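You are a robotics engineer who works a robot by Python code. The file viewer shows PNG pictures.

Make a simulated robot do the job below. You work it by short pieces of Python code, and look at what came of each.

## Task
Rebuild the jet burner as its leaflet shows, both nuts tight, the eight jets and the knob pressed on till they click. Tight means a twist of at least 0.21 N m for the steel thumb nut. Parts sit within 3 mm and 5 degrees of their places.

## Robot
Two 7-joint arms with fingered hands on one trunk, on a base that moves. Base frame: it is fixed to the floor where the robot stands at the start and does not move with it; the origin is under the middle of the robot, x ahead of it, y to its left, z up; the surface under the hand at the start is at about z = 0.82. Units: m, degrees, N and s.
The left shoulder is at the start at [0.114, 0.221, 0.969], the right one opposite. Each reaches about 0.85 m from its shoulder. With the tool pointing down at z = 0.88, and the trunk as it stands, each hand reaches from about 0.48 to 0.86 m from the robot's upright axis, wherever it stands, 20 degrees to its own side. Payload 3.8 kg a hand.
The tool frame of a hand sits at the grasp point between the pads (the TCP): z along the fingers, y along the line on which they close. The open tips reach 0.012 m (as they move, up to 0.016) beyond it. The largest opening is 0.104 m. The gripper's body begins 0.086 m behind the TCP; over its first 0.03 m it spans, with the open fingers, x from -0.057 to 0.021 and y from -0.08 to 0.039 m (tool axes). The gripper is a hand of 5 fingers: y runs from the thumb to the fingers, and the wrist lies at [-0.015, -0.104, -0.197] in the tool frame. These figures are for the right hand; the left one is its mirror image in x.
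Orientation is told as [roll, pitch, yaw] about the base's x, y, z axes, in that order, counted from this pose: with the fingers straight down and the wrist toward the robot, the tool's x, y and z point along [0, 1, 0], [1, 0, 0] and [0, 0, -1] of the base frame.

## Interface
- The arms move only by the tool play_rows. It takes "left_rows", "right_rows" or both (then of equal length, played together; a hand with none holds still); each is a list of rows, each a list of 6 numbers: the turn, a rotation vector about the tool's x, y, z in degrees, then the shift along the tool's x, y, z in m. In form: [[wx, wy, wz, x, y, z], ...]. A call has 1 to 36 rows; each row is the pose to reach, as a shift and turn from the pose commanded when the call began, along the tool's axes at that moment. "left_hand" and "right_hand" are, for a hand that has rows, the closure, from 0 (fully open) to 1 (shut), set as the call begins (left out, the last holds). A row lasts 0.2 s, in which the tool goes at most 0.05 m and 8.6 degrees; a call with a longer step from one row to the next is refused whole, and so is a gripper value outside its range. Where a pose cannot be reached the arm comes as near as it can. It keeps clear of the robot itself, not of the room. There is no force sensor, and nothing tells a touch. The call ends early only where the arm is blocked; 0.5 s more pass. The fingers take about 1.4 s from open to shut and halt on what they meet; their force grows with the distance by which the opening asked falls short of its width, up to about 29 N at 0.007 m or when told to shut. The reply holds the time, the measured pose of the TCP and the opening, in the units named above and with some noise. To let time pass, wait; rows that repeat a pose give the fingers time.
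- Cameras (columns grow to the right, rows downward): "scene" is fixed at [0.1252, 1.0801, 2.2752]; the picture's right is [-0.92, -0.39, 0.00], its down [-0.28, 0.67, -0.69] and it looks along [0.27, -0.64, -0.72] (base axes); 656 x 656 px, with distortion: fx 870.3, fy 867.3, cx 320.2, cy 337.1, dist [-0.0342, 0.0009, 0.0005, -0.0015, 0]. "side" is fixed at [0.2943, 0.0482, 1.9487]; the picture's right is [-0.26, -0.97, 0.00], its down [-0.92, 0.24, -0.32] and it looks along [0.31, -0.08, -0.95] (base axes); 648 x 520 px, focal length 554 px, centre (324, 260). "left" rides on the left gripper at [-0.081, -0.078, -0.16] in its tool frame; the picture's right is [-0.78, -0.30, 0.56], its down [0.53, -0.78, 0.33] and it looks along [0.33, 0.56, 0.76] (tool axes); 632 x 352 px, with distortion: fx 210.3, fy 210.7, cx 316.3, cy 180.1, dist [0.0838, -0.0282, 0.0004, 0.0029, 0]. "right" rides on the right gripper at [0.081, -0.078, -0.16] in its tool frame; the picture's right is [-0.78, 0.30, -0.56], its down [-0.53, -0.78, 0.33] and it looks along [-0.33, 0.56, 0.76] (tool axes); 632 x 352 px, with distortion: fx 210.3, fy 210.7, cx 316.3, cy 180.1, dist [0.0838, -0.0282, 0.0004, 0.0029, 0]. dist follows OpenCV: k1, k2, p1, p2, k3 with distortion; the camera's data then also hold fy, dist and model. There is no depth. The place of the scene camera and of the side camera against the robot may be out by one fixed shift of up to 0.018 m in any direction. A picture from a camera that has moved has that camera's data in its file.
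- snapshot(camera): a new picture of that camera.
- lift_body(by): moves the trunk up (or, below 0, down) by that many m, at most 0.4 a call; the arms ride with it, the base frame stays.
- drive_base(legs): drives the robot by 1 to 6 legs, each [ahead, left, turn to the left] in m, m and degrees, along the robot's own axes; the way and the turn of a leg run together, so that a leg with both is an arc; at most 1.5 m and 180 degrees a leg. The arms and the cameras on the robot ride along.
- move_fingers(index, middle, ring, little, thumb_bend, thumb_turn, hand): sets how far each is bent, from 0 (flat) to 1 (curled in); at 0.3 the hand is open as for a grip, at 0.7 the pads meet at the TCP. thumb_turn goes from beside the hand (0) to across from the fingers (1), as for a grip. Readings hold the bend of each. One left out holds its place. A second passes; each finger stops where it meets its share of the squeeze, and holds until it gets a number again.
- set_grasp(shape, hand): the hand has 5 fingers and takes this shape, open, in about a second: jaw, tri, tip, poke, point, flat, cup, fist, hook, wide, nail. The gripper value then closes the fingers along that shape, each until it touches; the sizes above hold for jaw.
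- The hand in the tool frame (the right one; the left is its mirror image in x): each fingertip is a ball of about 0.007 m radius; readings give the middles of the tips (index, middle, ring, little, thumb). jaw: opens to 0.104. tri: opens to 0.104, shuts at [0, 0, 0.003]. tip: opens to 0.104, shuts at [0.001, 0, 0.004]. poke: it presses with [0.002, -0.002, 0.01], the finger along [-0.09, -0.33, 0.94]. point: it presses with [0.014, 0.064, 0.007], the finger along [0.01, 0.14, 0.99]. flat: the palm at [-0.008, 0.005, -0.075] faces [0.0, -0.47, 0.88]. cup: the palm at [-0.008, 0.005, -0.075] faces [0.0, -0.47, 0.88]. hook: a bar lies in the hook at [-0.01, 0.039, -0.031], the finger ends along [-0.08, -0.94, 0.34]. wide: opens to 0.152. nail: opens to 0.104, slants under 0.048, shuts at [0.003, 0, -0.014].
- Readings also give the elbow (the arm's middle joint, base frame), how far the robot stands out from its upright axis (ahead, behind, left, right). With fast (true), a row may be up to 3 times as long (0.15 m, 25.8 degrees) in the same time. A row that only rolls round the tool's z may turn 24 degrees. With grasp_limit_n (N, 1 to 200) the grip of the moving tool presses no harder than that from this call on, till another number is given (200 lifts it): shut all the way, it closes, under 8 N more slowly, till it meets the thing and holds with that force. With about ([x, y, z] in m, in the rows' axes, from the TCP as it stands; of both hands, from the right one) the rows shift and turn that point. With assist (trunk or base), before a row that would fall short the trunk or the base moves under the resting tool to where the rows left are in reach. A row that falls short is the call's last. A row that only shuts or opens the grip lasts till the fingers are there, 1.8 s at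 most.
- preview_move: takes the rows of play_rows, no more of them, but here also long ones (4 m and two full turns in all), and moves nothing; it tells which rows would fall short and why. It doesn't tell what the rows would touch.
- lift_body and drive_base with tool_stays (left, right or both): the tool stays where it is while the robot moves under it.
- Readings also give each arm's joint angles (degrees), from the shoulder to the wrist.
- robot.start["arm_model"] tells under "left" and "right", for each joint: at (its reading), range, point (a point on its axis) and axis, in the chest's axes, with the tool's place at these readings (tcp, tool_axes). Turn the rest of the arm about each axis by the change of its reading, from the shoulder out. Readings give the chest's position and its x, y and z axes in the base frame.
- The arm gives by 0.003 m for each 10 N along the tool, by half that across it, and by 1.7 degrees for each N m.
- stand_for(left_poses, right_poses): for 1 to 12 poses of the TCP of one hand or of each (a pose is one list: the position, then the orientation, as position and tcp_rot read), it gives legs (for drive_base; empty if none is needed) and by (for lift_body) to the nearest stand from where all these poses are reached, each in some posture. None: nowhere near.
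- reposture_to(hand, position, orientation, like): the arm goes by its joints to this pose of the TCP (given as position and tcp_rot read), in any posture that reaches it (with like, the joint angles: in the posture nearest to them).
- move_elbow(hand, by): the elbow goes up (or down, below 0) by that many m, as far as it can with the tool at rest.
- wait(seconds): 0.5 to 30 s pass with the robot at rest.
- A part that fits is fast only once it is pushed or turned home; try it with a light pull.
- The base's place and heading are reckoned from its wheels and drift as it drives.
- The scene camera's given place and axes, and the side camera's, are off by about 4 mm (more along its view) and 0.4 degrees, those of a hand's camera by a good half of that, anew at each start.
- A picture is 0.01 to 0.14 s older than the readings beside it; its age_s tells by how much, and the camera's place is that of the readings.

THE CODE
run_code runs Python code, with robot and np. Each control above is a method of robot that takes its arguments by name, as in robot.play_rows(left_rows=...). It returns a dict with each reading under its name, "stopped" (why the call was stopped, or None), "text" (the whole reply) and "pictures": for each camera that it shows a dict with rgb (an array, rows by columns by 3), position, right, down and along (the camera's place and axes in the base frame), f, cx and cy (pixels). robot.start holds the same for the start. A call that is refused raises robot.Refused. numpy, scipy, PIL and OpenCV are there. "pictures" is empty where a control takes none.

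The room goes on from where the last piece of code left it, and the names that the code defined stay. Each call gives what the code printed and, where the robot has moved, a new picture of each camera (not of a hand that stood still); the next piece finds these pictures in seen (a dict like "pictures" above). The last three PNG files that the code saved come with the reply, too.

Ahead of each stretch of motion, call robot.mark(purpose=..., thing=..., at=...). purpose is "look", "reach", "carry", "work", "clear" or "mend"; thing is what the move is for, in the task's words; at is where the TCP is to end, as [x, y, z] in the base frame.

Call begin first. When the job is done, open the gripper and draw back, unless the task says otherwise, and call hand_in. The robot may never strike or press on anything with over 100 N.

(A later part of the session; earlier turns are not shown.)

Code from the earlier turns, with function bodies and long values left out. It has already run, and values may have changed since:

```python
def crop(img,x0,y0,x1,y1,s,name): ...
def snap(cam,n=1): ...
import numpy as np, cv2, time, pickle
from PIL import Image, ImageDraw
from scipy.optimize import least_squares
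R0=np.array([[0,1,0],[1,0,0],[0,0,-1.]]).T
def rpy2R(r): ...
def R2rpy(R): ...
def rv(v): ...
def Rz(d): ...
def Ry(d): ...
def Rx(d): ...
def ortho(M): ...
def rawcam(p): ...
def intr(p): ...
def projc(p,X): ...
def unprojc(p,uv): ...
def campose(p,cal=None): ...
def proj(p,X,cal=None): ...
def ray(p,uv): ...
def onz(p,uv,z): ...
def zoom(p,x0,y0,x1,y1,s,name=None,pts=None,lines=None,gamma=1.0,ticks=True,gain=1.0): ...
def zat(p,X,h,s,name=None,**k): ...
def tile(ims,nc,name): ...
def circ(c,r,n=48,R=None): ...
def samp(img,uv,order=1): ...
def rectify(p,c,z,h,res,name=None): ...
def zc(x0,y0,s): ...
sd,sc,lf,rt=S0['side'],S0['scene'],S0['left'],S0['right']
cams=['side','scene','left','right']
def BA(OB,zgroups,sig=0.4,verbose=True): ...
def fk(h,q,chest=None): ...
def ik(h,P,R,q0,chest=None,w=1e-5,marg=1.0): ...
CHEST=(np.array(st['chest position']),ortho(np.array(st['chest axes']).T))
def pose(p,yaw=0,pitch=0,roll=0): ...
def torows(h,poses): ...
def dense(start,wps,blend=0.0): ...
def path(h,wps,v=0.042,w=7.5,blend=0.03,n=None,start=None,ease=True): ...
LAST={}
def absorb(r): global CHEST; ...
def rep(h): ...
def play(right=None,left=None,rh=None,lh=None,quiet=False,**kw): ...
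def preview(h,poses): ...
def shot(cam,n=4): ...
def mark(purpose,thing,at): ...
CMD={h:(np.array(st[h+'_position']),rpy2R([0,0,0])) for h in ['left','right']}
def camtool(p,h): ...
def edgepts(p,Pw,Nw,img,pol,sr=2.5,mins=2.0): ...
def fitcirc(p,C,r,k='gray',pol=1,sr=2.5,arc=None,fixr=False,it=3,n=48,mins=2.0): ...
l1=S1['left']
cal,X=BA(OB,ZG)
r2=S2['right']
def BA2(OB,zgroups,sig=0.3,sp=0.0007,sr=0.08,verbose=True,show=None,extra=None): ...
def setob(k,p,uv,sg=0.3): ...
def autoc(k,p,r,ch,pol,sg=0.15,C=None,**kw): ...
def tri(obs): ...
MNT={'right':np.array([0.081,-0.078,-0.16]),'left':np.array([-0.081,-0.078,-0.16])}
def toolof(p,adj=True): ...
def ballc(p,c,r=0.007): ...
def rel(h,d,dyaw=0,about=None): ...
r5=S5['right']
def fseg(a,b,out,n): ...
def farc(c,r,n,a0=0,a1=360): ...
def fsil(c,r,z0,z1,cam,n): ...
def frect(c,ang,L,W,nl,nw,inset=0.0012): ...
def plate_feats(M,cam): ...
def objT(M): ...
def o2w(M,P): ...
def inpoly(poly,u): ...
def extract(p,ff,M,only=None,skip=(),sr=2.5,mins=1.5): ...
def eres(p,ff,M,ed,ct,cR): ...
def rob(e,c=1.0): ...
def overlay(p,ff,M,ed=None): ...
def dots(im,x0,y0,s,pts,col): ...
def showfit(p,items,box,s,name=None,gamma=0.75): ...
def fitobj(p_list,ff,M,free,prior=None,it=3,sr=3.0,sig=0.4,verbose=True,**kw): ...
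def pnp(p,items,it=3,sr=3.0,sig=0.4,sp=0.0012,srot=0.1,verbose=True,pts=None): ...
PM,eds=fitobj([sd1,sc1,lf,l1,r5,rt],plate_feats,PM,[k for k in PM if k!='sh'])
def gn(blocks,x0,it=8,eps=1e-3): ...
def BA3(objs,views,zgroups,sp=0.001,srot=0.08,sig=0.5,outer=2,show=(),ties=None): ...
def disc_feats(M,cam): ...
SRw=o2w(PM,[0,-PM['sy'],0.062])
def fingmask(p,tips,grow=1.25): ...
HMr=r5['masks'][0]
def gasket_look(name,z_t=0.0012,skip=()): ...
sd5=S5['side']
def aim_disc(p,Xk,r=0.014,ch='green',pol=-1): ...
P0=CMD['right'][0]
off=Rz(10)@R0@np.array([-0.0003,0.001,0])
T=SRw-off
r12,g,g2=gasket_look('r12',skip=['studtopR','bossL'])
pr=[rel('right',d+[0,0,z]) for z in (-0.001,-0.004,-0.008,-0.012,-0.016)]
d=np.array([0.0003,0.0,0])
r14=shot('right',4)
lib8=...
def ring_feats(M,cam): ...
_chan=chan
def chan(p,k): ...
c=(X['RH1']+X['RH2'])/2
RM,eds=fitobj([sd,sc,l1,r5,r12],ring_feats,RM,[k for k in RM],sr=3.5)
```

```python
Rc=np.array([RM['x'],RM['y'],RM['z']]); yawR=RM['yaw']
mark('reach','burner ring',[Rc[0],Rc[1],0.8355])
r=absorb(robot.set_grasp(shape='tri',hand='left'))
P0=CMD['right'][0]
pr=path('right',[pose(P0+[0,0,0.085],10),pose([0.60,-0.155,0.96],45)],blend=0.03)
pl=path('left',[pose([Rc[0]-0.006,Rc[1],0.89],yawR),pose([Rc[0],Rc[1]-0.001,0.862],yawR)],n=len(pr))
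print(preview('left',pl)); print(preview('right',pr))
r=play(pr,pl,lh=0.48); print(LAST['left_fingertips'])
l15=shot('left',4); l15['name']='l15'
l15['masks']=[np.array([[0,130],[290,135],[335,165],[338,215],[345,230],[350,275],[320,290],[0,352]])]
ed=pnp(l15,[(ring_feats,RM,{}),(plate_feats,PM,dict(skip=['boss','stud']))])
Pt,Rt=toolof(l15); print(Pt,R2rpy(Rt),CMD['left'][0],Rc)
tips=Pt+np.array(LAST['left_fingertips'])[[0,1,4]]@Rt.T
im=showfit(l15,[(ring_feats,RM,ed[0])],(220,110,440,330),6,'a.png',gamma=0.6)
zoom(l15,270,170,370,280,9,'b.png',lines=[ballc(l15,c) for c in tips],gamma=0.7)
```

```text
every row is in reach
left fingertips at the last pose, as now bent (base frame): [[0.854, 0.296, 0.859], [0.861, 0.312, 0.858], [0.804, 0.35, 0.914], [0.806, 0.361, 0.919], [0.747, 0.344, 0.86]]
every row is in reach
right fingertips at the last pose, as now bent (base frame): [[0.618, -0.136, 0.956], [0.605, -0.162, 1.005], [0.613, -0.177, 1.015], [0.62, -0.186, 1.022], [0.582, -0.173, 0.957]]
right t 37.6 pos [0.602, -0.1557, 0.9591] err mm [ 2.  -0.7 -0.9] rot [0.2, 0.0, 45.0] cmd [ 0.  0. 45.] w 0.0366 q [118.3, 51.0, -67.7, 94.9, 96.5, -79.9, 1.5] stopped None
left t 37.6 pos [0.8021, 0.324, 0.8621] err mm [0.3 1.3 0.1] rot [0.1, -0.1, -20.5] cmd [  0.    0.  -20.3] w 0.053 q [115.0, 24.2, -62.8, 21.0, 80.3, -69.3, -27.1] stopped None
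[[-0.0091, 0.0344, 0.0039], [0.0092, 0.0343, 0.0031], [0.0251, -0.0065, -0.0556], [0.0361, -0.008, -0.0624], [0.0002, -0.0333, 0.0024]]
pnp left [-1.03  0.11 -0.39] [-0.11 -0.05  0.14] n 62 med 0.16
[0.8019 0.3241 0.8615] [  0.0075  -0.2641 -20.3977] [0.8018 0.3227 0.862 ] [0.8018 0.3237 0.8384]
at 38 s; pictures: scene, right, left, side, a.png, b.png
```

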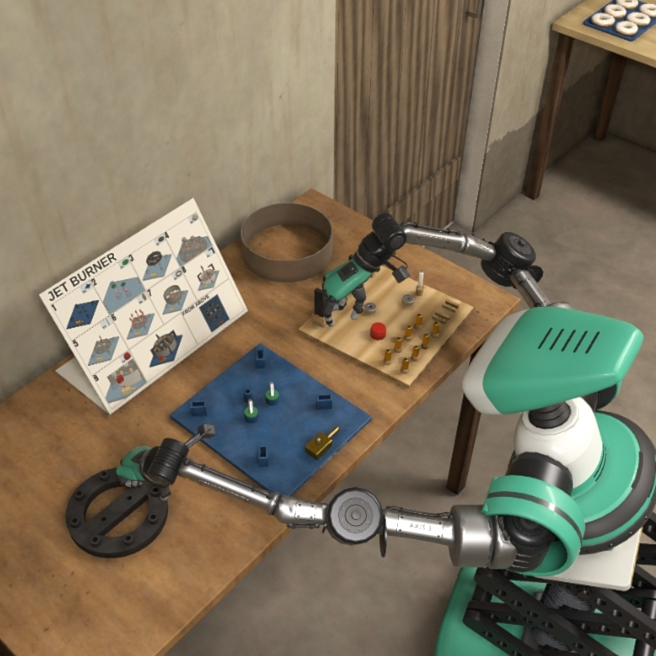

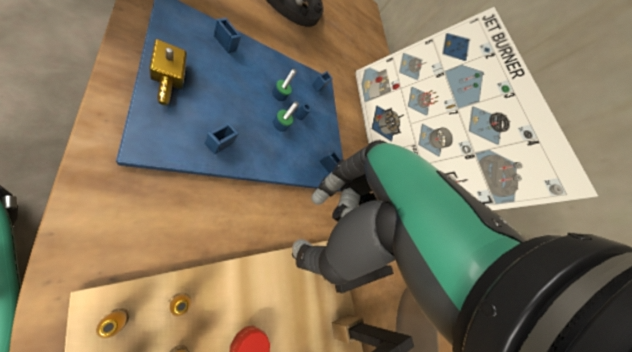

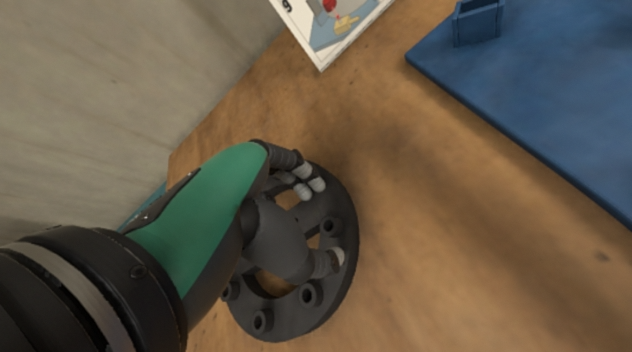

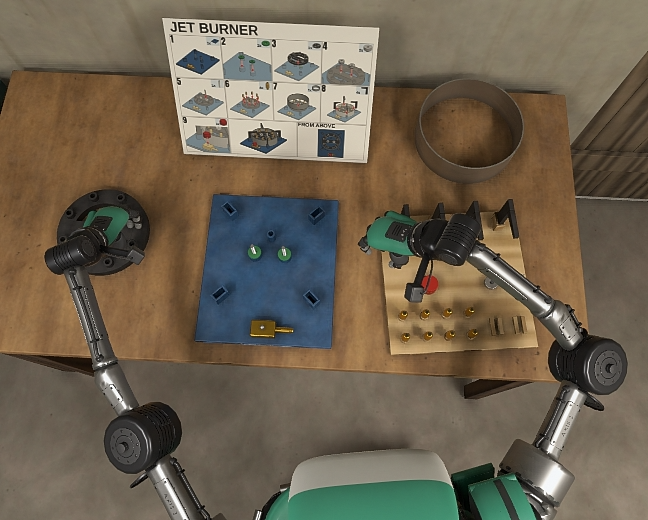

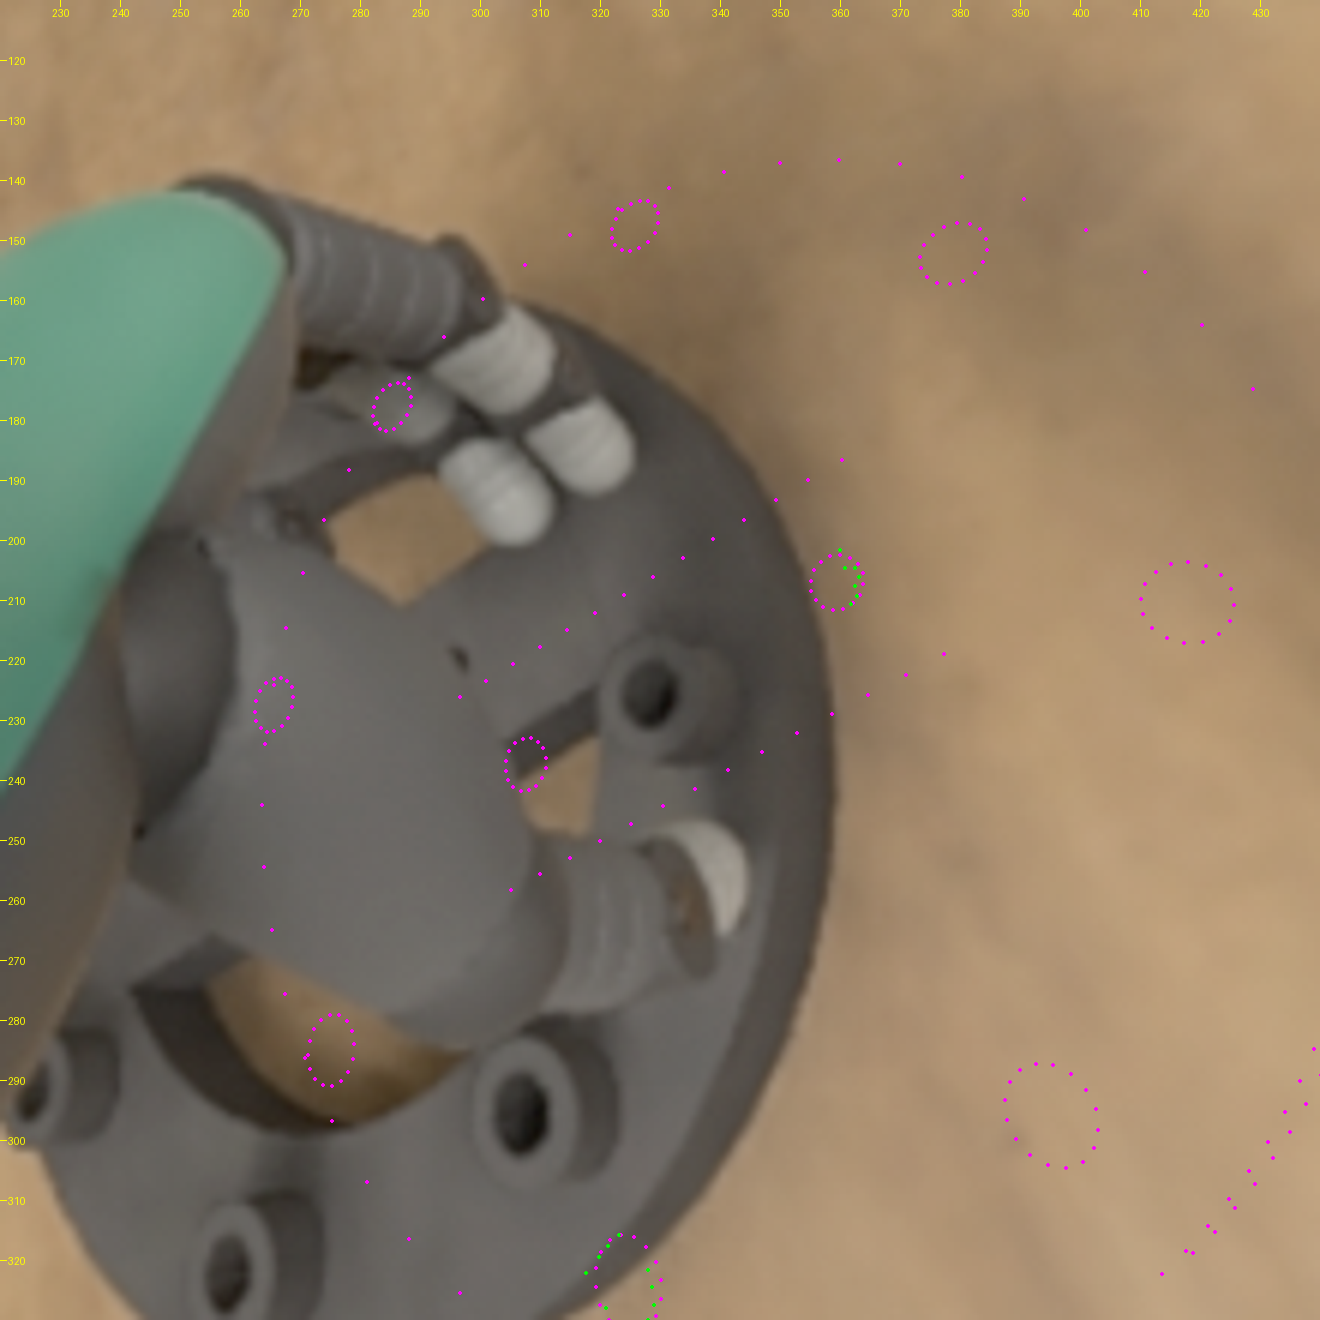

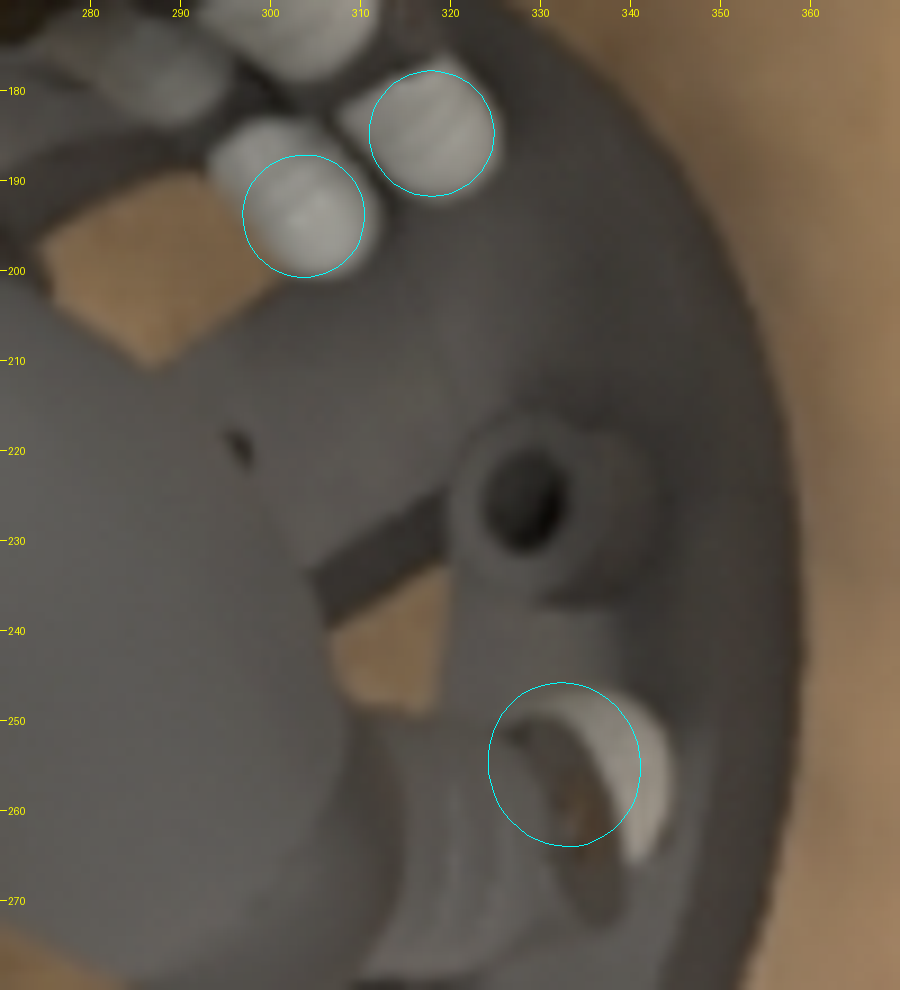

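```python
S15={c:shot(c,5) for c in ['side','scene','right']}
sd15,sc15=S15['side'],S15['scene']
l15.pop('adj'); l15['masks']=[np.array([[0,130],[270,135],[300,150],[325,180],[326,195],[300,205],[300,225],[312,248],[346,245],[346,275],[300,286],[240,262],[225,290],[190,352],[0,352]])]
pnp(l15,[(plate_feats,PM,dict(skip=['boss','stud']))])
pts=[onz(l15,np.array(u),0.8517) for u in [(328.2,225.7),(306.8,295.5),(258,322.3),(225,293)]]
print(np.array(pts))
s=least_squares(lambda c:[np.linalg.norm(q[:2]-c)-0.08 for q in pts],[0.85,0.39]); c=s.x; print(c,s.fun,[np.degrees(np.arctan2(*(q[:2]-c)[::-1])) for q in pts])
RM0=dict(RM)
yaw0=np.degrees(np.arctan2(*(pts[0][:2]-c)[::-1]))+112.5
sc15['masks']=[np.array([[112,440],[200,430],[200,490],[150,495],[115,488]])]
sd15['masks']=[np.array([[42,235],[85,210],[125,200],[135,225],[148,265],[120,262],[85,280],[45,275]])]
RM,eds=fitobj([sd15,sc15,l15],ring_feats,dict(RM0,x=c[0],y=c[1],yaw=yaw0),['x','y','yaw','z','rx','ry'],sr=3.5)
tile([showfit(sc15,[(ring_feats,RM,eds[1])],(55,455,180,570),6),showfit(l15,[(ring_feats,RM,eds[2])],(200,150,380,350),3.6)],2,'a.png')
dif=np.abs(sd15['f32']-sd5['f32']).max(2); Image.fromarray(np.clip(dif*4,0,255).astype(np.uint8)).resize((1296,1040)).save('b.png')
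```

```text
pnp left [ 0.3  -0.56 -0.59] [-0.01  0.03  0.04] n 40 med 0.1
[[0.7966 0.3242 0.8517]
 [0.7694 0.379  0.8517]
 [0.7888 0.4371 0.8517]
 [0.8432 0.4658 0.8517]]
[0.8491 0.3852] [ 0.0005 -0.     -0.0005  0.0007] [np.float64(-130.6938533805086), np.float64(-175.5225625688935), np.float64(139.30079101342776), np.float64(94.19605853474252)]
Traceback (most recent call last):
  File "code36", line 13, in <module>
    RM,eds=fitobj([sd15,sc15,l15],ring_feats,dict(RM0,x=c[0],y=c[1],yaw=yaw0),['x','y','yaw','z','rx','ry'],sr=3.5)
           ~~~~~~^^^^^^^^^^^^^^^^^^^^^^^^^^^^^^^^^^^^^^^^^^^^^^^^^^^^^^^^^^^^^^^^^^^^^^^^^^^^^^^^^^^^^^^^^^^^^^^^^^
KeyError: 'rx'
at 38 s; pictures: none, as the robot has not moved
```

```python
RM,eds=fitobj([sd15,sc15,l15],ring_feats,dict(RM0,x=c[0],y=c[1],yaw=yaw0,rx=0,ry=0),['x','y','yaw','z','rx','ry'],sr=3.5)
tile([showfit(sc15,[(ring_feats,RM,eds[1])],(55,455,180,570),6),showfit(l15,[(ring_feats,RM,eds[2])],(200,150,380,350),3.6)],2,'a.png')
dif=np.abs(sd15['f32']-sd5['f32']).max(2); Image.fromarray(np.clip(dif*4,0,255).astype(np.uint8)).resize((1296,1040)).save('b.png')
print(preview('left',[pose([RM['x'],RM['y'],0.87],RM['yaw']),pose([RM['x'],RM['y'],0.8355],RM['yaw'])]))
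print(robot.stand_for(left_poses=[[RM['x'],RM['y'],0.87,0,0,RM['yaw']],[RM['x'],RM['y'],0.835,0,0,RM['yaw']],[0.70,0.047,0.92,0,0,-18],[0.70,0.047,0.865,0,0,-18]])['text'])
```

```text
{'x': (0.8492, 0.0001), 'y': (0.3849, 0.0001), 'yaw': (-18.4574, 0.0541), 'z': (0.8379, 0.0001), 'rx': (0.1824, 0.0912), 'ry': (0.2302, 0.0876)} n 461 med 0.19
left hand would fall short: row 1, 2 (row 1: the arm is stretched; short by 0.075 m and 2.0 degrees; no clear posture reaches the last pose from here; it does with the base 0.2 m ahead and 0.0 to the left; with assist the robot looks for a place from which the rows are in reach)
left fingertips at the last pose, as now bent (base frame): [[0.879, 0.367, 0.831], [0.885, 0.384, 0.831], [0.851, 0.412, 0.89], [0.854, 0.423, 0.898], [0.817, 0.397, 0.832]]
legs: [[0.225, 0.0, 0.0]]
by: 0.0
at 38 s; pictures: scene, side, a.png, b.png
```

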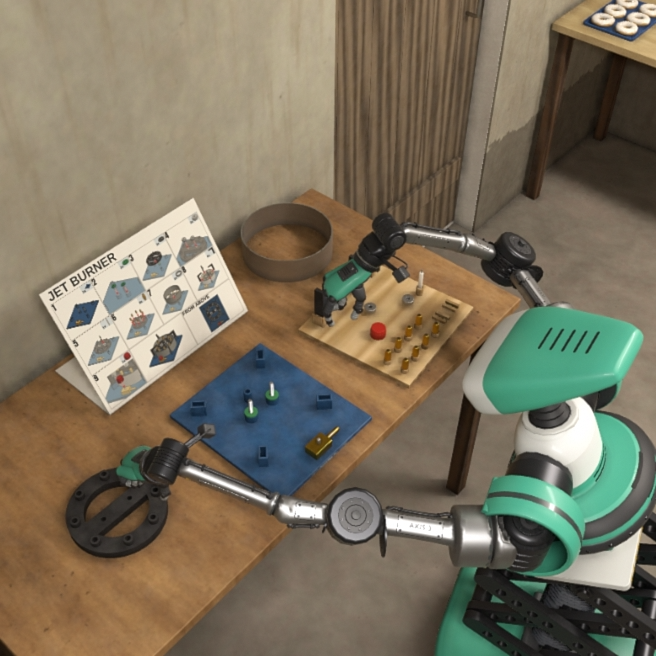

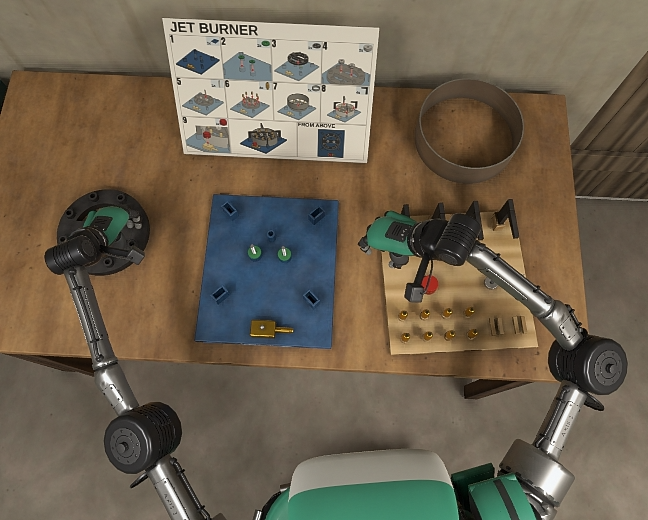

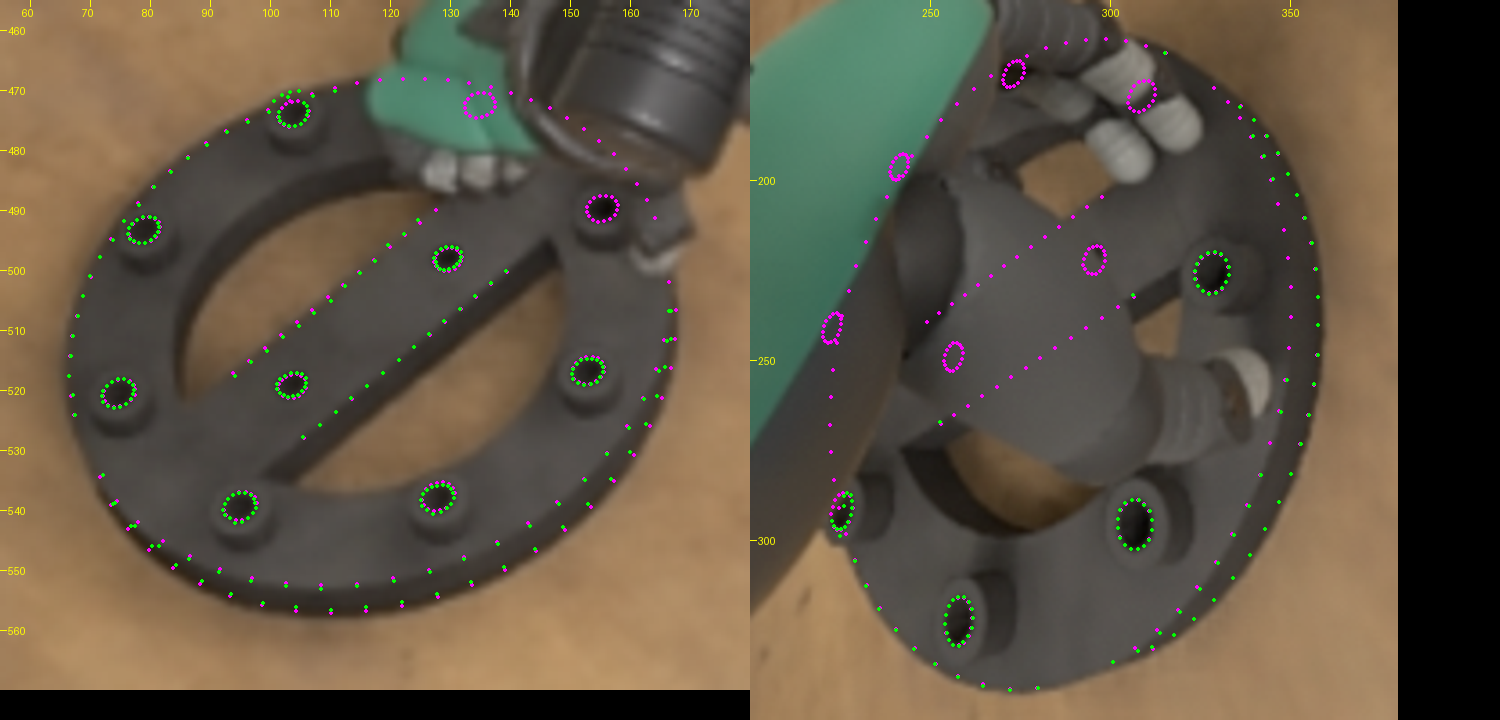

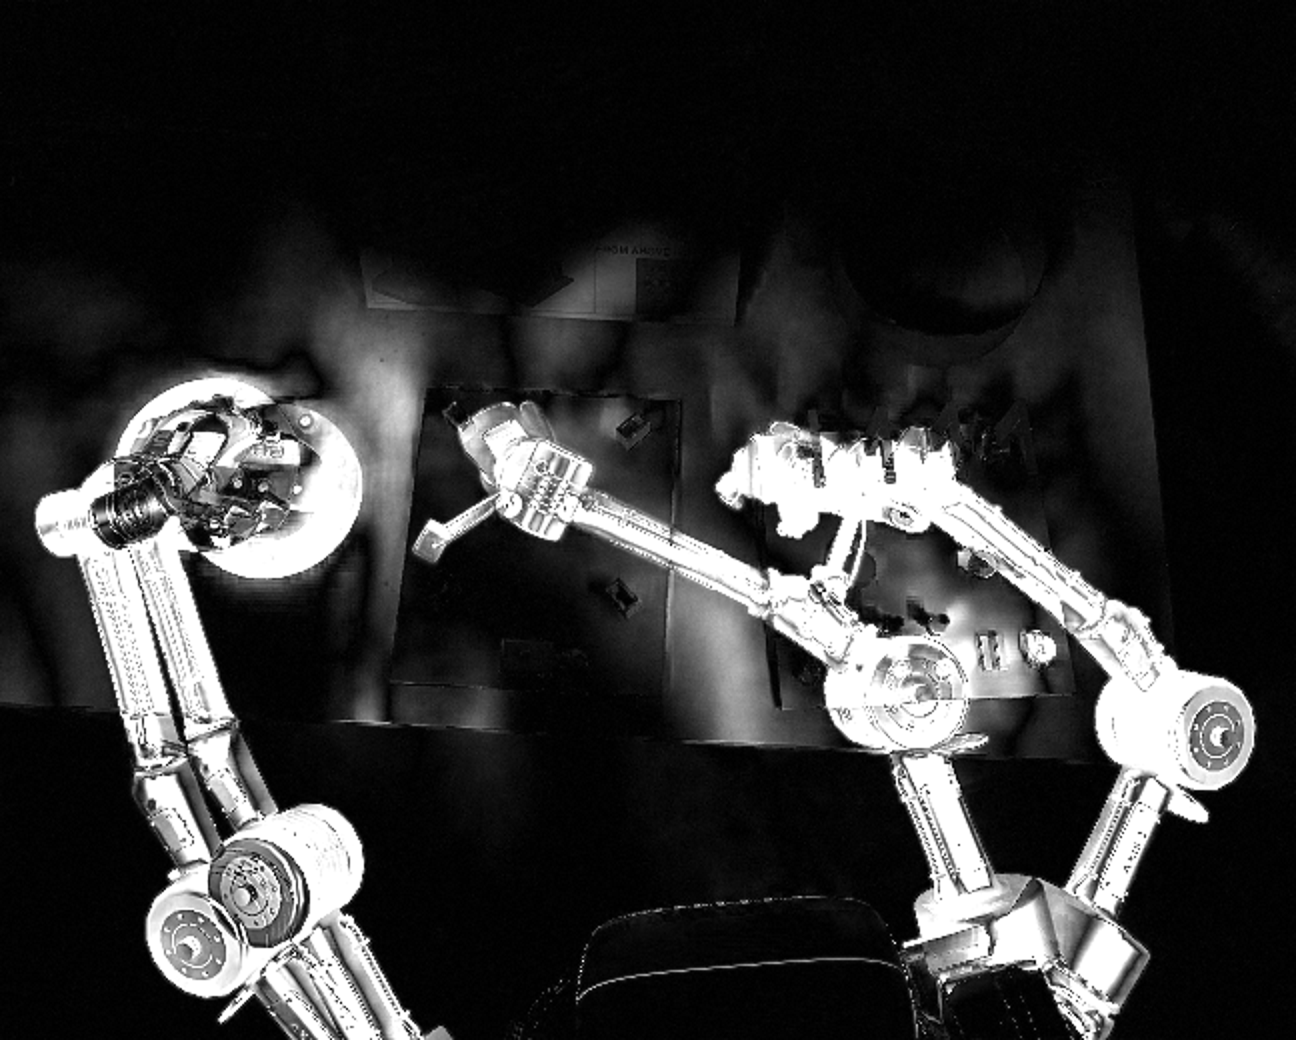

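```python
print('leg foot',onz(sd15,np.array([466.,389]),0),onz(sc15,np.array([456.,492]),0))
print('table edge',[onz(sd15,np.array(u),0.822) for u in [(100.,357),(300,366),(450,374),(592,381)]])
print('base front',[onz(r2,np.array(u),0.25) for u in [(168.,110),(150,165),(120,200),(60,212),(160,80)]])
print('head',tri([(sd15,(370,450)),(sc15,(468,378))]))
def testposes(h,L,dx,dy=0):
    for name,p,yaw in L:
        t=preview(h,[pose(np.array(p)-[dx,dy,0],yaw)]).split('\n')[0]
        print(dx,name,yaw,t[:230])
L=[('J5',[.457,-.176,.865],0),('J5',[.457,-.176,.865],30),('J5up',[.457,-.176,.93],30),('J5',[.457,-.176,.865],70),('J8',[.43,-.309,.865],0),('J8',[.43,-.309,.865],33),('J8',[.43,-.309,.865],70),('V',[.547,.096,.88],0),('V',[.547,.096,.88],40),('SL',[.71,.077,.885],-60),('SL',[.71,.077,.885],90),('Qfl',[.80,.098,.95],-62),('Qfl',[.80,.098,.95],117),('Qfl',[.80,.098,.95],27)]
testposes('right',L,0.11)
testposes('left',[('ring',[RM['x'],RM['y'],0.8355],-18.5),('ringup',[RM['x'],RM['y'],0.90],-18.5),('plate',[.7,.047,.92],-18)],0.11)
```

```text
leg foot [ 0.3541 -0.487   0.    ] [ 0.3326 -0.4798  0.    ]
table edge [array([0.5818, 0.4314, 0.822 ]), array([0.46  , 0.0424, 0.822 ]), array([ 0.3671, -0.2461,  0.822 ]), array([ 0.2809, -0.5173,  0.822 ])]
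base front [array([0.224, 0.112, 0.25 ]), array([ 0.2301, -0.1023,  0.25  ]), array([ 0.1969, -0.2222,  0.25  ]), array([ 0.1011, -0.2715,  0.25  ]), array([0.1753, 0.2212, 0.25  ])]
head (array([ 0.2821, -0.0317,  1.0384]), array([-2.1831, -4.4199,  6.1369,  0.9107]))
0.11 J5 0 right hand would fall short: row 1 (row 1: joint 4 at its end (1 is at the shoulder); short by 0.086 m and 15.0 degrees; the last pose is in reach with the trunk moved by 0.2 m; with assist the robot looks for a place from which t
0.11 J5 30 right hand would fall short: row 1 (row 1: joint 4 at its end (1 is at the shoulder); short by 0.069 m and 3.0 degrees; the last pose is in reach with the trunk moved by 0.2 m; with assist the robot looks for a place from which th
0.11 J5up 30 right hand would fall short: row 1 (row 1: joint 4 at its end (1 is at the shoulder); short by 0.036 m and 2.0 degrees; the last pose is in reach with the trunk moved by -0.05 m; with assist the robot looks for a place from which 
0.11 J5 70 right hand would fall short: row 1 (row 1: joint 4 at its end (1 is at the shoulder); short by 0.013 m and 1.0 degrees; the last pose is in reach with the trunk moved by -0.05 m; with assist the robot looks for a place from which 
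0.11 J8 0 right hand would fall short: row 1 (row 1: joint 4 at its end (1 is at the shoulder); short by 0.108 m and 15.0 degrees; the last pose is in reach with the trunk moved by 0.25 m; with assist the robot looks for a place from which 
0.11 J8 33 right hand would fall short: row 1 (row 1: joint 4 at its end (1 is at the shoulder); short by 0.06 m and 3.0 degrees; the last pose is in reach with the trunk moved by 0.15 m; with assist the robot looks for a place from which th
0.11 J8 70 every row is in reach
0.11 V 0 every row is in reach
0.11 V 40 every row is in reach
0.11 SL -60 every row is in reach
0.11 SL 90 every row is in reach
0.11 Qfl -62 right hand would fall short: row 1 (row 1: joint 2 at its end (1 is at the shoulder); short by 0.038 m and 15.0 degrees; no clear posture reaches the last pose from here; it does with the base 0.2 m ahead and 0.0 to the left; it d
0.11 Qfl 117 right hand would fall short: row 1 (row 1: the arm is stretched; short by 0.076 m and 20.0 degrees; no clear posture reaches the last pose from here; it does with the base 0.2 m ahead and 0.0 to the left; with assist the robot loo
0.11 Qfl 27 every row is in reach
0.11 ring -18.5 every row is in reach
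0.11 ringup -18.5 every row is in reach
0.11 plate -18 every row is in reach
at 38 s; pictures: scene, side
```

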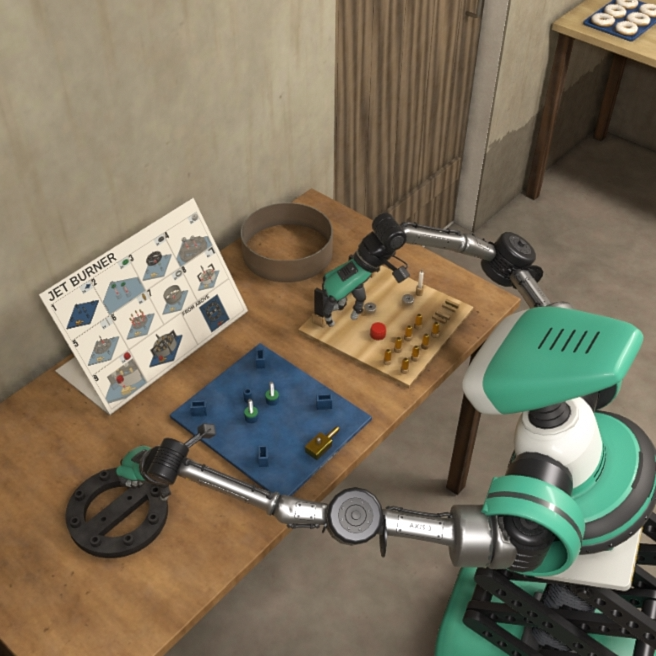

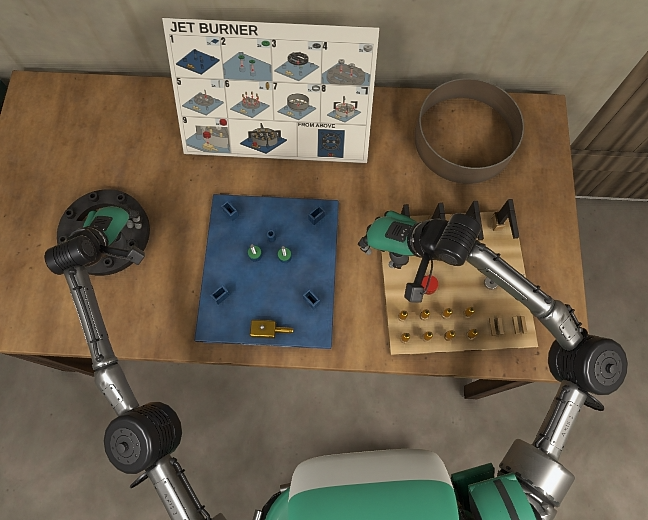

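```python
CH0=(np.array([0.0775,0,0.9835]),CHEST[1].copy())
def chest_at(b):
    R=Rz(b[2]); return (R@CH0[0]+np.array([b[0],b[1],0]),R@CH0[1])
def wrist_d(h,b,p,yaw):
    R=rpy2R([0,0,yaw]); w=np.array(p)+R@np.array([-0.015 if h=='right' else 0.015,-0.104,-0.197])
    cp,cR=chest_at(b); s=cp+cR@np.array([0.0395,-0.221 if h=='right' else 0.221,0]); return np.linalg.norm(w-s)
# calibrate the wrist distance limits from what is known
print('far limit',wrist_d('left',(0,0,0),[.8018,.3227,.862],-20.3),'elbow 21');print('near',wrist_d('right',(0.11,0,0),[.457,-.176,.865],70),'short .013',wrist_d('right',(0.11,0,0),[.43,-.309,.865],70),'ok')
socks=[o2w(PM,[0.08*np.cos(a),0.08*np.sin(a),0.085]) for a in np.radians(22.5+45*np.arange(8))]
def yawrange(h,b,p):
    ok=[]
    for sgn in(1,-1):
        q=np.array([120,17,-83,75,67,-75,50.]) if h=='right' else np.array([120,20,-70,60,75,-75,-30.])
        for yaw in range(0,200*sgn,10*sgn):
            q,e=ik(h,np.array(p),rpy2R([0,0,yaw]),q,chest_at(b))
            if e>0.0008: break
            ok.append(yaw)
    return (min(ok),max(ok)) if ok else None
for b in [(0.10,0.10,0),(0.10,0.15,0),(0.12,0.15,0),(0.09,0.18,0),(0.11,0.12,-8),(0.13,0.15,-10),(0.13,0.2,-15),(0.15,0.15,-17)]:
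    print(b,'ring',round(wrist_d('left',b,[.849,.385,.90],-18.5),3),'jets min',[round(min(wrist_d('right',b,X['J%d'%i],y) for i in range(1,9)),3) for y in(0,33,70)],
      'N2,ign',round(wrist_d('right',b,X['N2'],30),3),round(wrist_d('right',b,[.507,-.427,.95],30),3),'sock max',round(max(wrist_d('right',b,s_,20) for s_ in socks),3),
      'R',yawrange('right',b,[.710,.078,.885]),yawrange('right',b,[.69,.017,.885]),'L',yawrange('left',b,[.710,.078,.885]))
```

```text
far limit 0.6208614436671389 elbow 21
near 0.2380331383039238 short .013 0.28117212358659055 ok
(0.1, 0.1, 0) ring 0.567 jets min [np.float64(0.185), np.float64(0.229), np.float64(0.29)] N2,ign 0.406 0.462 sock max 0.51 R (-100, 140) (-120, 160) L (-130, 90)
(0.1, 0.15, 0) ring 0.559 jets min [np.float64(0.209), np.float64(0.259), np.float64(0.32)] N2,ign 0.447 0.503 sock max 0.5 R (-110, 150) (-130, 160) L (-120, 70)
(0.12, 0.15, 0) ring 0.54 jets min [np.float64(0.196), np.float64(0.247), np.float64(0.306)] N2,ign 0.438 0.495 sock max 0.481 R (-120, 160) (-140, 180) L (-140, 80)
(0.09, 0.18, 0) ring 0.566 jets min [np.float64(0.234), np.float64(0.286), np.float64(0.347)] N2,ign 0.478 0.533 sock max 0.506 R (-120, 140) (-130, 150) L (-110, 50)
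(0.11, 0.12, -8) ring 0.529 jets min [np.float64(0.204), np.float64(0.248), np.float64(0.31)] N2,ign 0.423 0.477 sock max 0.529 R (-90, 130) (-120, 150) L (-160, 100)
(0.13, 0.15, -10) ring 0.498 jets min [np.float64(0.207), np.float64(0.255), np.float64(0.317)] N2,ign 0.439 0.494 sock max 0.513 R (-110, 140) (-130, 150) L (-170, 100)
(0.13, 0.2, -15) ring 0.478 jets min [np.float64(0.247), np.float64(0.298), np.float64(0.36)] N2,ign 0.487 0.54 sock max 0.527 R (-110, 130) (-130, 140) L (-170, 100)
(0.15, 0.15, -17) ring 0.462 jets min [np.float64(0.211), np.float64(0.258), np.float64(0.319)] N2,ign 0.438 0.492 sock max 0.523 R (-90, 130) (-120, 150) L (-190, 120)
at 38 s; pictures: none, as the robot has not moved
```

```python
mark('mend','burner ring',[RM['x'],RM['y'],0.865])
r=absorb(robot.drive_base(legs=[[0.10,0.16,0]],tool_stays='both')); print(r['text'])
S16={c:shot(c,4) for c in cams}
l16=S16['left']; r16=S16['right']; l16['name']='l16'; r16['name']='r16'; l16['masks']=l15['masks']; r16['masks']=[HMr]
for p in (l16,r16): print(toolof(p)[0],R2rpy(toolof(p)[1]))
```

```text
time: 42.1
left_position: [0.8013, 0.3291, 0.8618]
left_tcp_rot: [0.2, -0.1, -20.2]
left_width: 0.053
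left_shape: tri
left_bend: [0.49, 0.49, 0.95, 0.96, 0.5, 1.0]
left_fingertips: [[-0.0091, 0.0344, 0.0039], [0.0092, 0.0343, 0.0031], [0.0251, -0.0065, -0.0556], [0.0361, -0.008, -0.0624], [0.0002, -0.0333, 0.0024]]
left_joint angles: [105.6, 41.1, -66.4, 83.5, 70.5, -73.9, 19.5]
left_elbow: [0.4462, 0.5588, 0.9564]
right_position: [0.6026, -0.152, 0.9596]
right_tcp_rot: [0.2, 0.1, 45.2]
right_width: 0.0366
right_shape: tip
right_bend: [0.55, 0.93, 0.95, 0.96, 0.55, 1.0]
right_fingertips: [[0.0001, 0.0264, 0.0038], [-0.0095, -0.0041, -0.0469], [-0.0248, -0.0071, -0.0552], [-0.0369, -0.0076, -0.0621], [-0.0003, -0.0265, 0.0034]]
right_joint angles: [112.0, 82.4, -58.3, 107.8, 110.9, -84.7, -14.2]
right_elbow: [0.2789, -0.3455, 0.9869]
trunk travel left (down, up): [-0.075, 0.381]
robot x, y, heading: [0.1001, 0.1615, 0.2]
stands out: [0.771, 0.392, 0.47, 0.573]
chest position: [0.1781, 0.1619, 0.9836]
chest axes: [[0.9295, 0.0041, -0.3688], [-0.0045, 1.0, -0.0001], [0.3688, 0.0017, 0.9295]]
[0.8021 0.3292 0.8612] [  0.024   -0.1575 -20.2328]
[ 0.6017 -0.1521  0.9565] [ 0.4129  0.0258 45.2147]
at 42 s; pictures: scene, right, left, side
```

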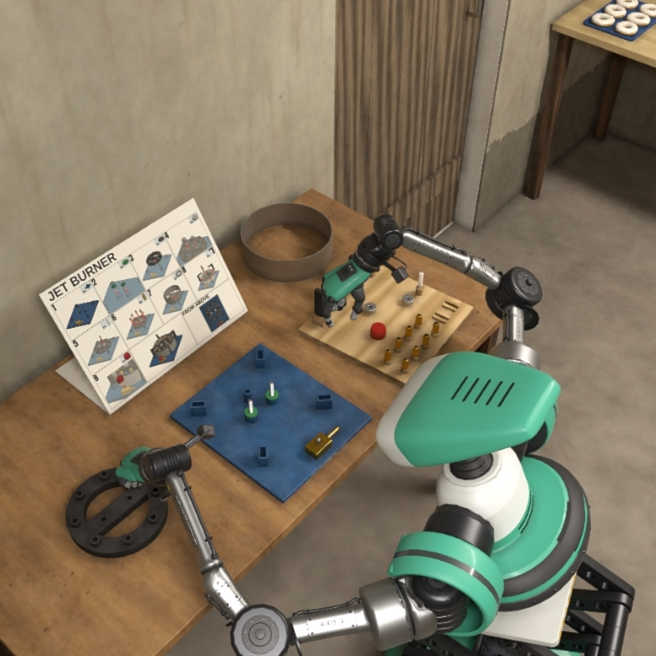

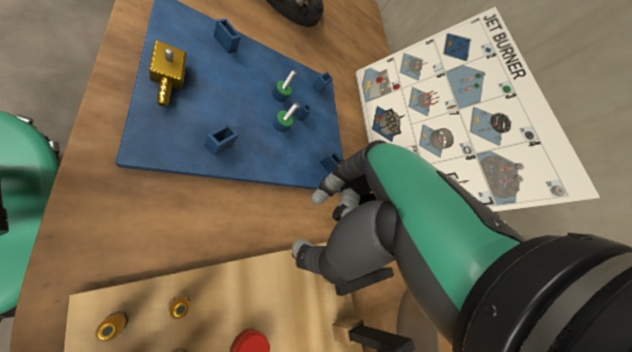

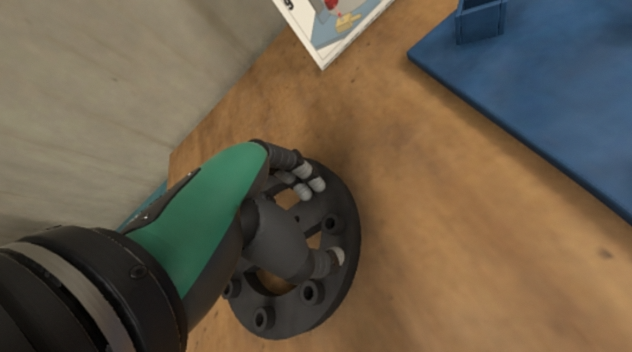

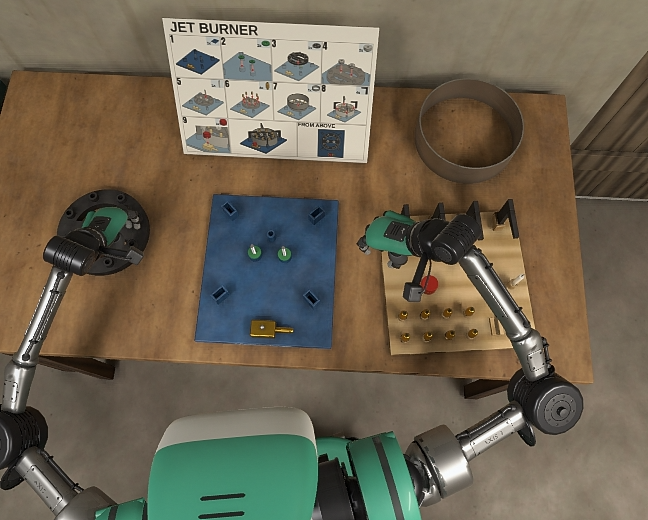

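```python
e1=pnp(l16,[(plate_feats,PM,dict(skip=['boss','stud'])),(ring_feats,RM,{})],sp=0.004,srot=0.2,sr=4)
e2=pnp(r16,[(plate_feats,PM,dict(skip=['bossL','bossR'])),(ring_feats,RM,{})],sp=0.004,srot=0.2,sr=4)
r15=S15['right']; r15['name']='r15'; r15['masks']=[HMr]; pnp(r15,[(plate_feats,PM,dict(skip=['bossL','bossR'])),(ring_feats,RM,{})],sp=0.004,srot=0.2,sr=4)
for p in (l16,r16,l15,r15): print(p['name'],toolof(p)[0],R2rpy(toolof(p)[1]))
print(CMD['left'][0],CMD['right'][0])
showfit(r16,[(plate_feats,PM,e2[0])],(100,0,380,200),5,'a.png')
```

```text
pnp left [ 0.79 -2.75 -0.09] [ 0.    0.04 -0.08] n 149 med 0.18
pnp right [-1.04 -1.04  1.25] [-0.13 -0.02 -0.18] n 297 med 0.18
pnp right [-0.37  1.55  0.7 ] [0.01 0.03 0.09] n 304 med 0.19
l16 [0.8029 0.3263 0.8611] [  0.0149  -0.1196 -20.3172]
r16 [ 0.6007 -0.1539  0.9578] [ 0.3073  0.1043 45.0354]
l15 [0.8031 0.3235 0.8612] [  0.0692  -0.1543 -20.4898]
r15 [ 0.5996 -0.1559  0.9579] [ 0.2671 -0.0207 45.0279]
[0.8018 0.3227 0.862 ] [ 0.6   -0.155  0.96 ]
at 42 s; pictures: a.png
```

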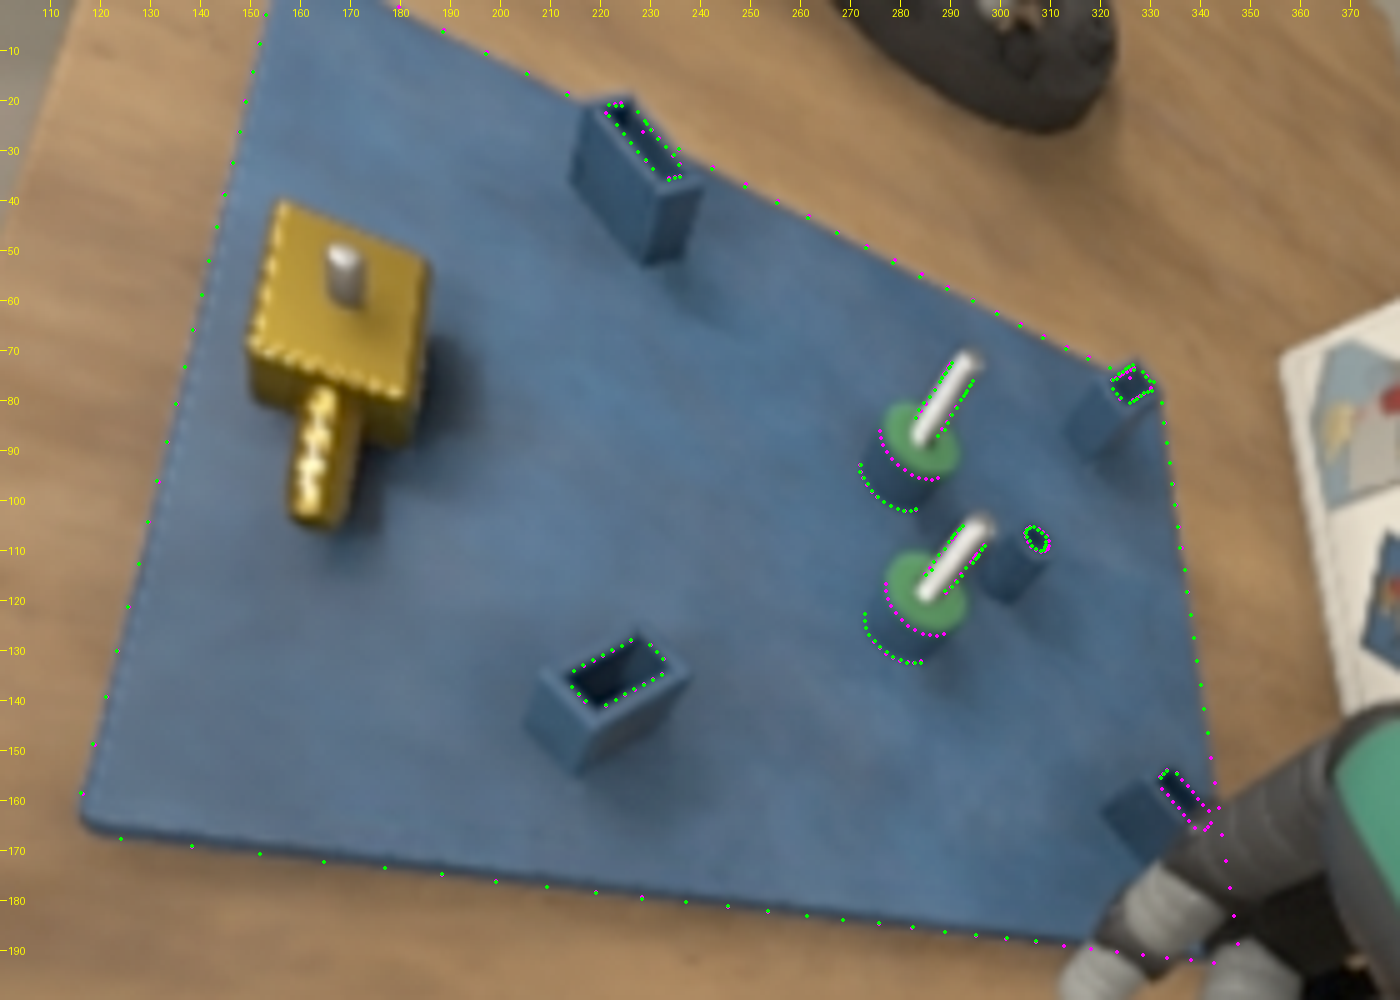

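```python
ODO={'t':np.array([0,-0.0023,0.]),'c':np.array([0.7,0.1,0.]),'yaw':-0.1}
def odo(P): return Rz(ODO['yaw'])@(np.array(P)-ODO['c'])+ODO['c']+ODO['t']
def shot(cam,n=4):
    p=snap(cam,n); p['cam']=cam
    if cam in MNT:
        p['position']=odo(p['position'])
        for k in('right','down','along'): p[k]=Rz(ODO['yaw'])@np.array(p[k])
    return p
def rep(h):
    r=LAST; P,R=CMD[h]; q=odo(r[h+'_position'])
    print(h,'t',r['time'],'pos',np.round(q,4),'err mm',np.round((q-P)*1000,1),'rot',r[h+'_tcp_rot'],'cmd',np.round(R2rpy(R),1),'w',r[h+'_width'],'q',r[h+'_joint angles'],'stopped',r['stopped'])
for h in CMD: CMD[h]=(CMD[h][0]+[0.0003,0.0025,0],CMD[h][1])
Rc=np.array([RM['x'],RM['y'],RM['z']]); yawR=RM['yaw']; P0=CMD['left'][0]
pl=path('left',[pose(P0+[0.003,0.004,0.025],-20),pose([Rc[0],Rc[1],0.885],yawR),pose([Rc[0],Rc[1],0.856],yawR)],v=0.035,blend=0.012)
print(len(pl),preview('left',pl))
mark('reach','burner ring',[Rc[0],Rc[1],0.8355])
r=play(None,pl)
HML=np.array([[0,130],[270,135],[300,150],[327,178],[327,196],[305,205],[300,225],[312,246],[347,243],[347,277],[300,288],[240,262],[225,290],[190,352],[0,352]])
l17=shot('left',4); l17['name']='l17'; l17['masks']=[HML]
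ed=pnp(l17,[(ring_feats,RM,{}),(plate_feats,PM,dict(skip=['boss','stud']))],sp=0.002)
Pt,Rt=toolof(l17); print(Pt,R2rpy(Rt),CMD['left'][0],Rc)
im=showfit(l17,[(ring_feats,RM,ed[0])],(220,110,460,352),5,'a.png',gamma=0.6)
```

```text
5 every row is in reach
left fingertips at the last pose, as now bent (base frame): [[0.878, 0.369, 0.852], [0.884, 0.386, 0.852], [0.85, 0.414, 0.911], [0.852, 0.425, 0.918], [0.816, 0.399, 0.853]]
left t 43.5 pos [0.8495 0.3862 0.8569] err mm [0.3 1.3 0.9] rot [0.3, -0.2, -18.5] cmd [  0.    0.  -18.5] w 0.053 q [105.5, 38.5, -64.2, 67.6, 71.9, -71.4, 7.0] stopped None
pnp left [ 1.65  1.   -0.58] [-0.08  0.02 -0.03] n 228 med 0.27
[0.8502 0.3875 0.8537] [  0.0938  -0.2702 -18.724 ] [0.8492 0.3849 0.856 ] [0.8492 0.3849 0.8379]
at 43 s; pictures: scene, left, side, a.png
```

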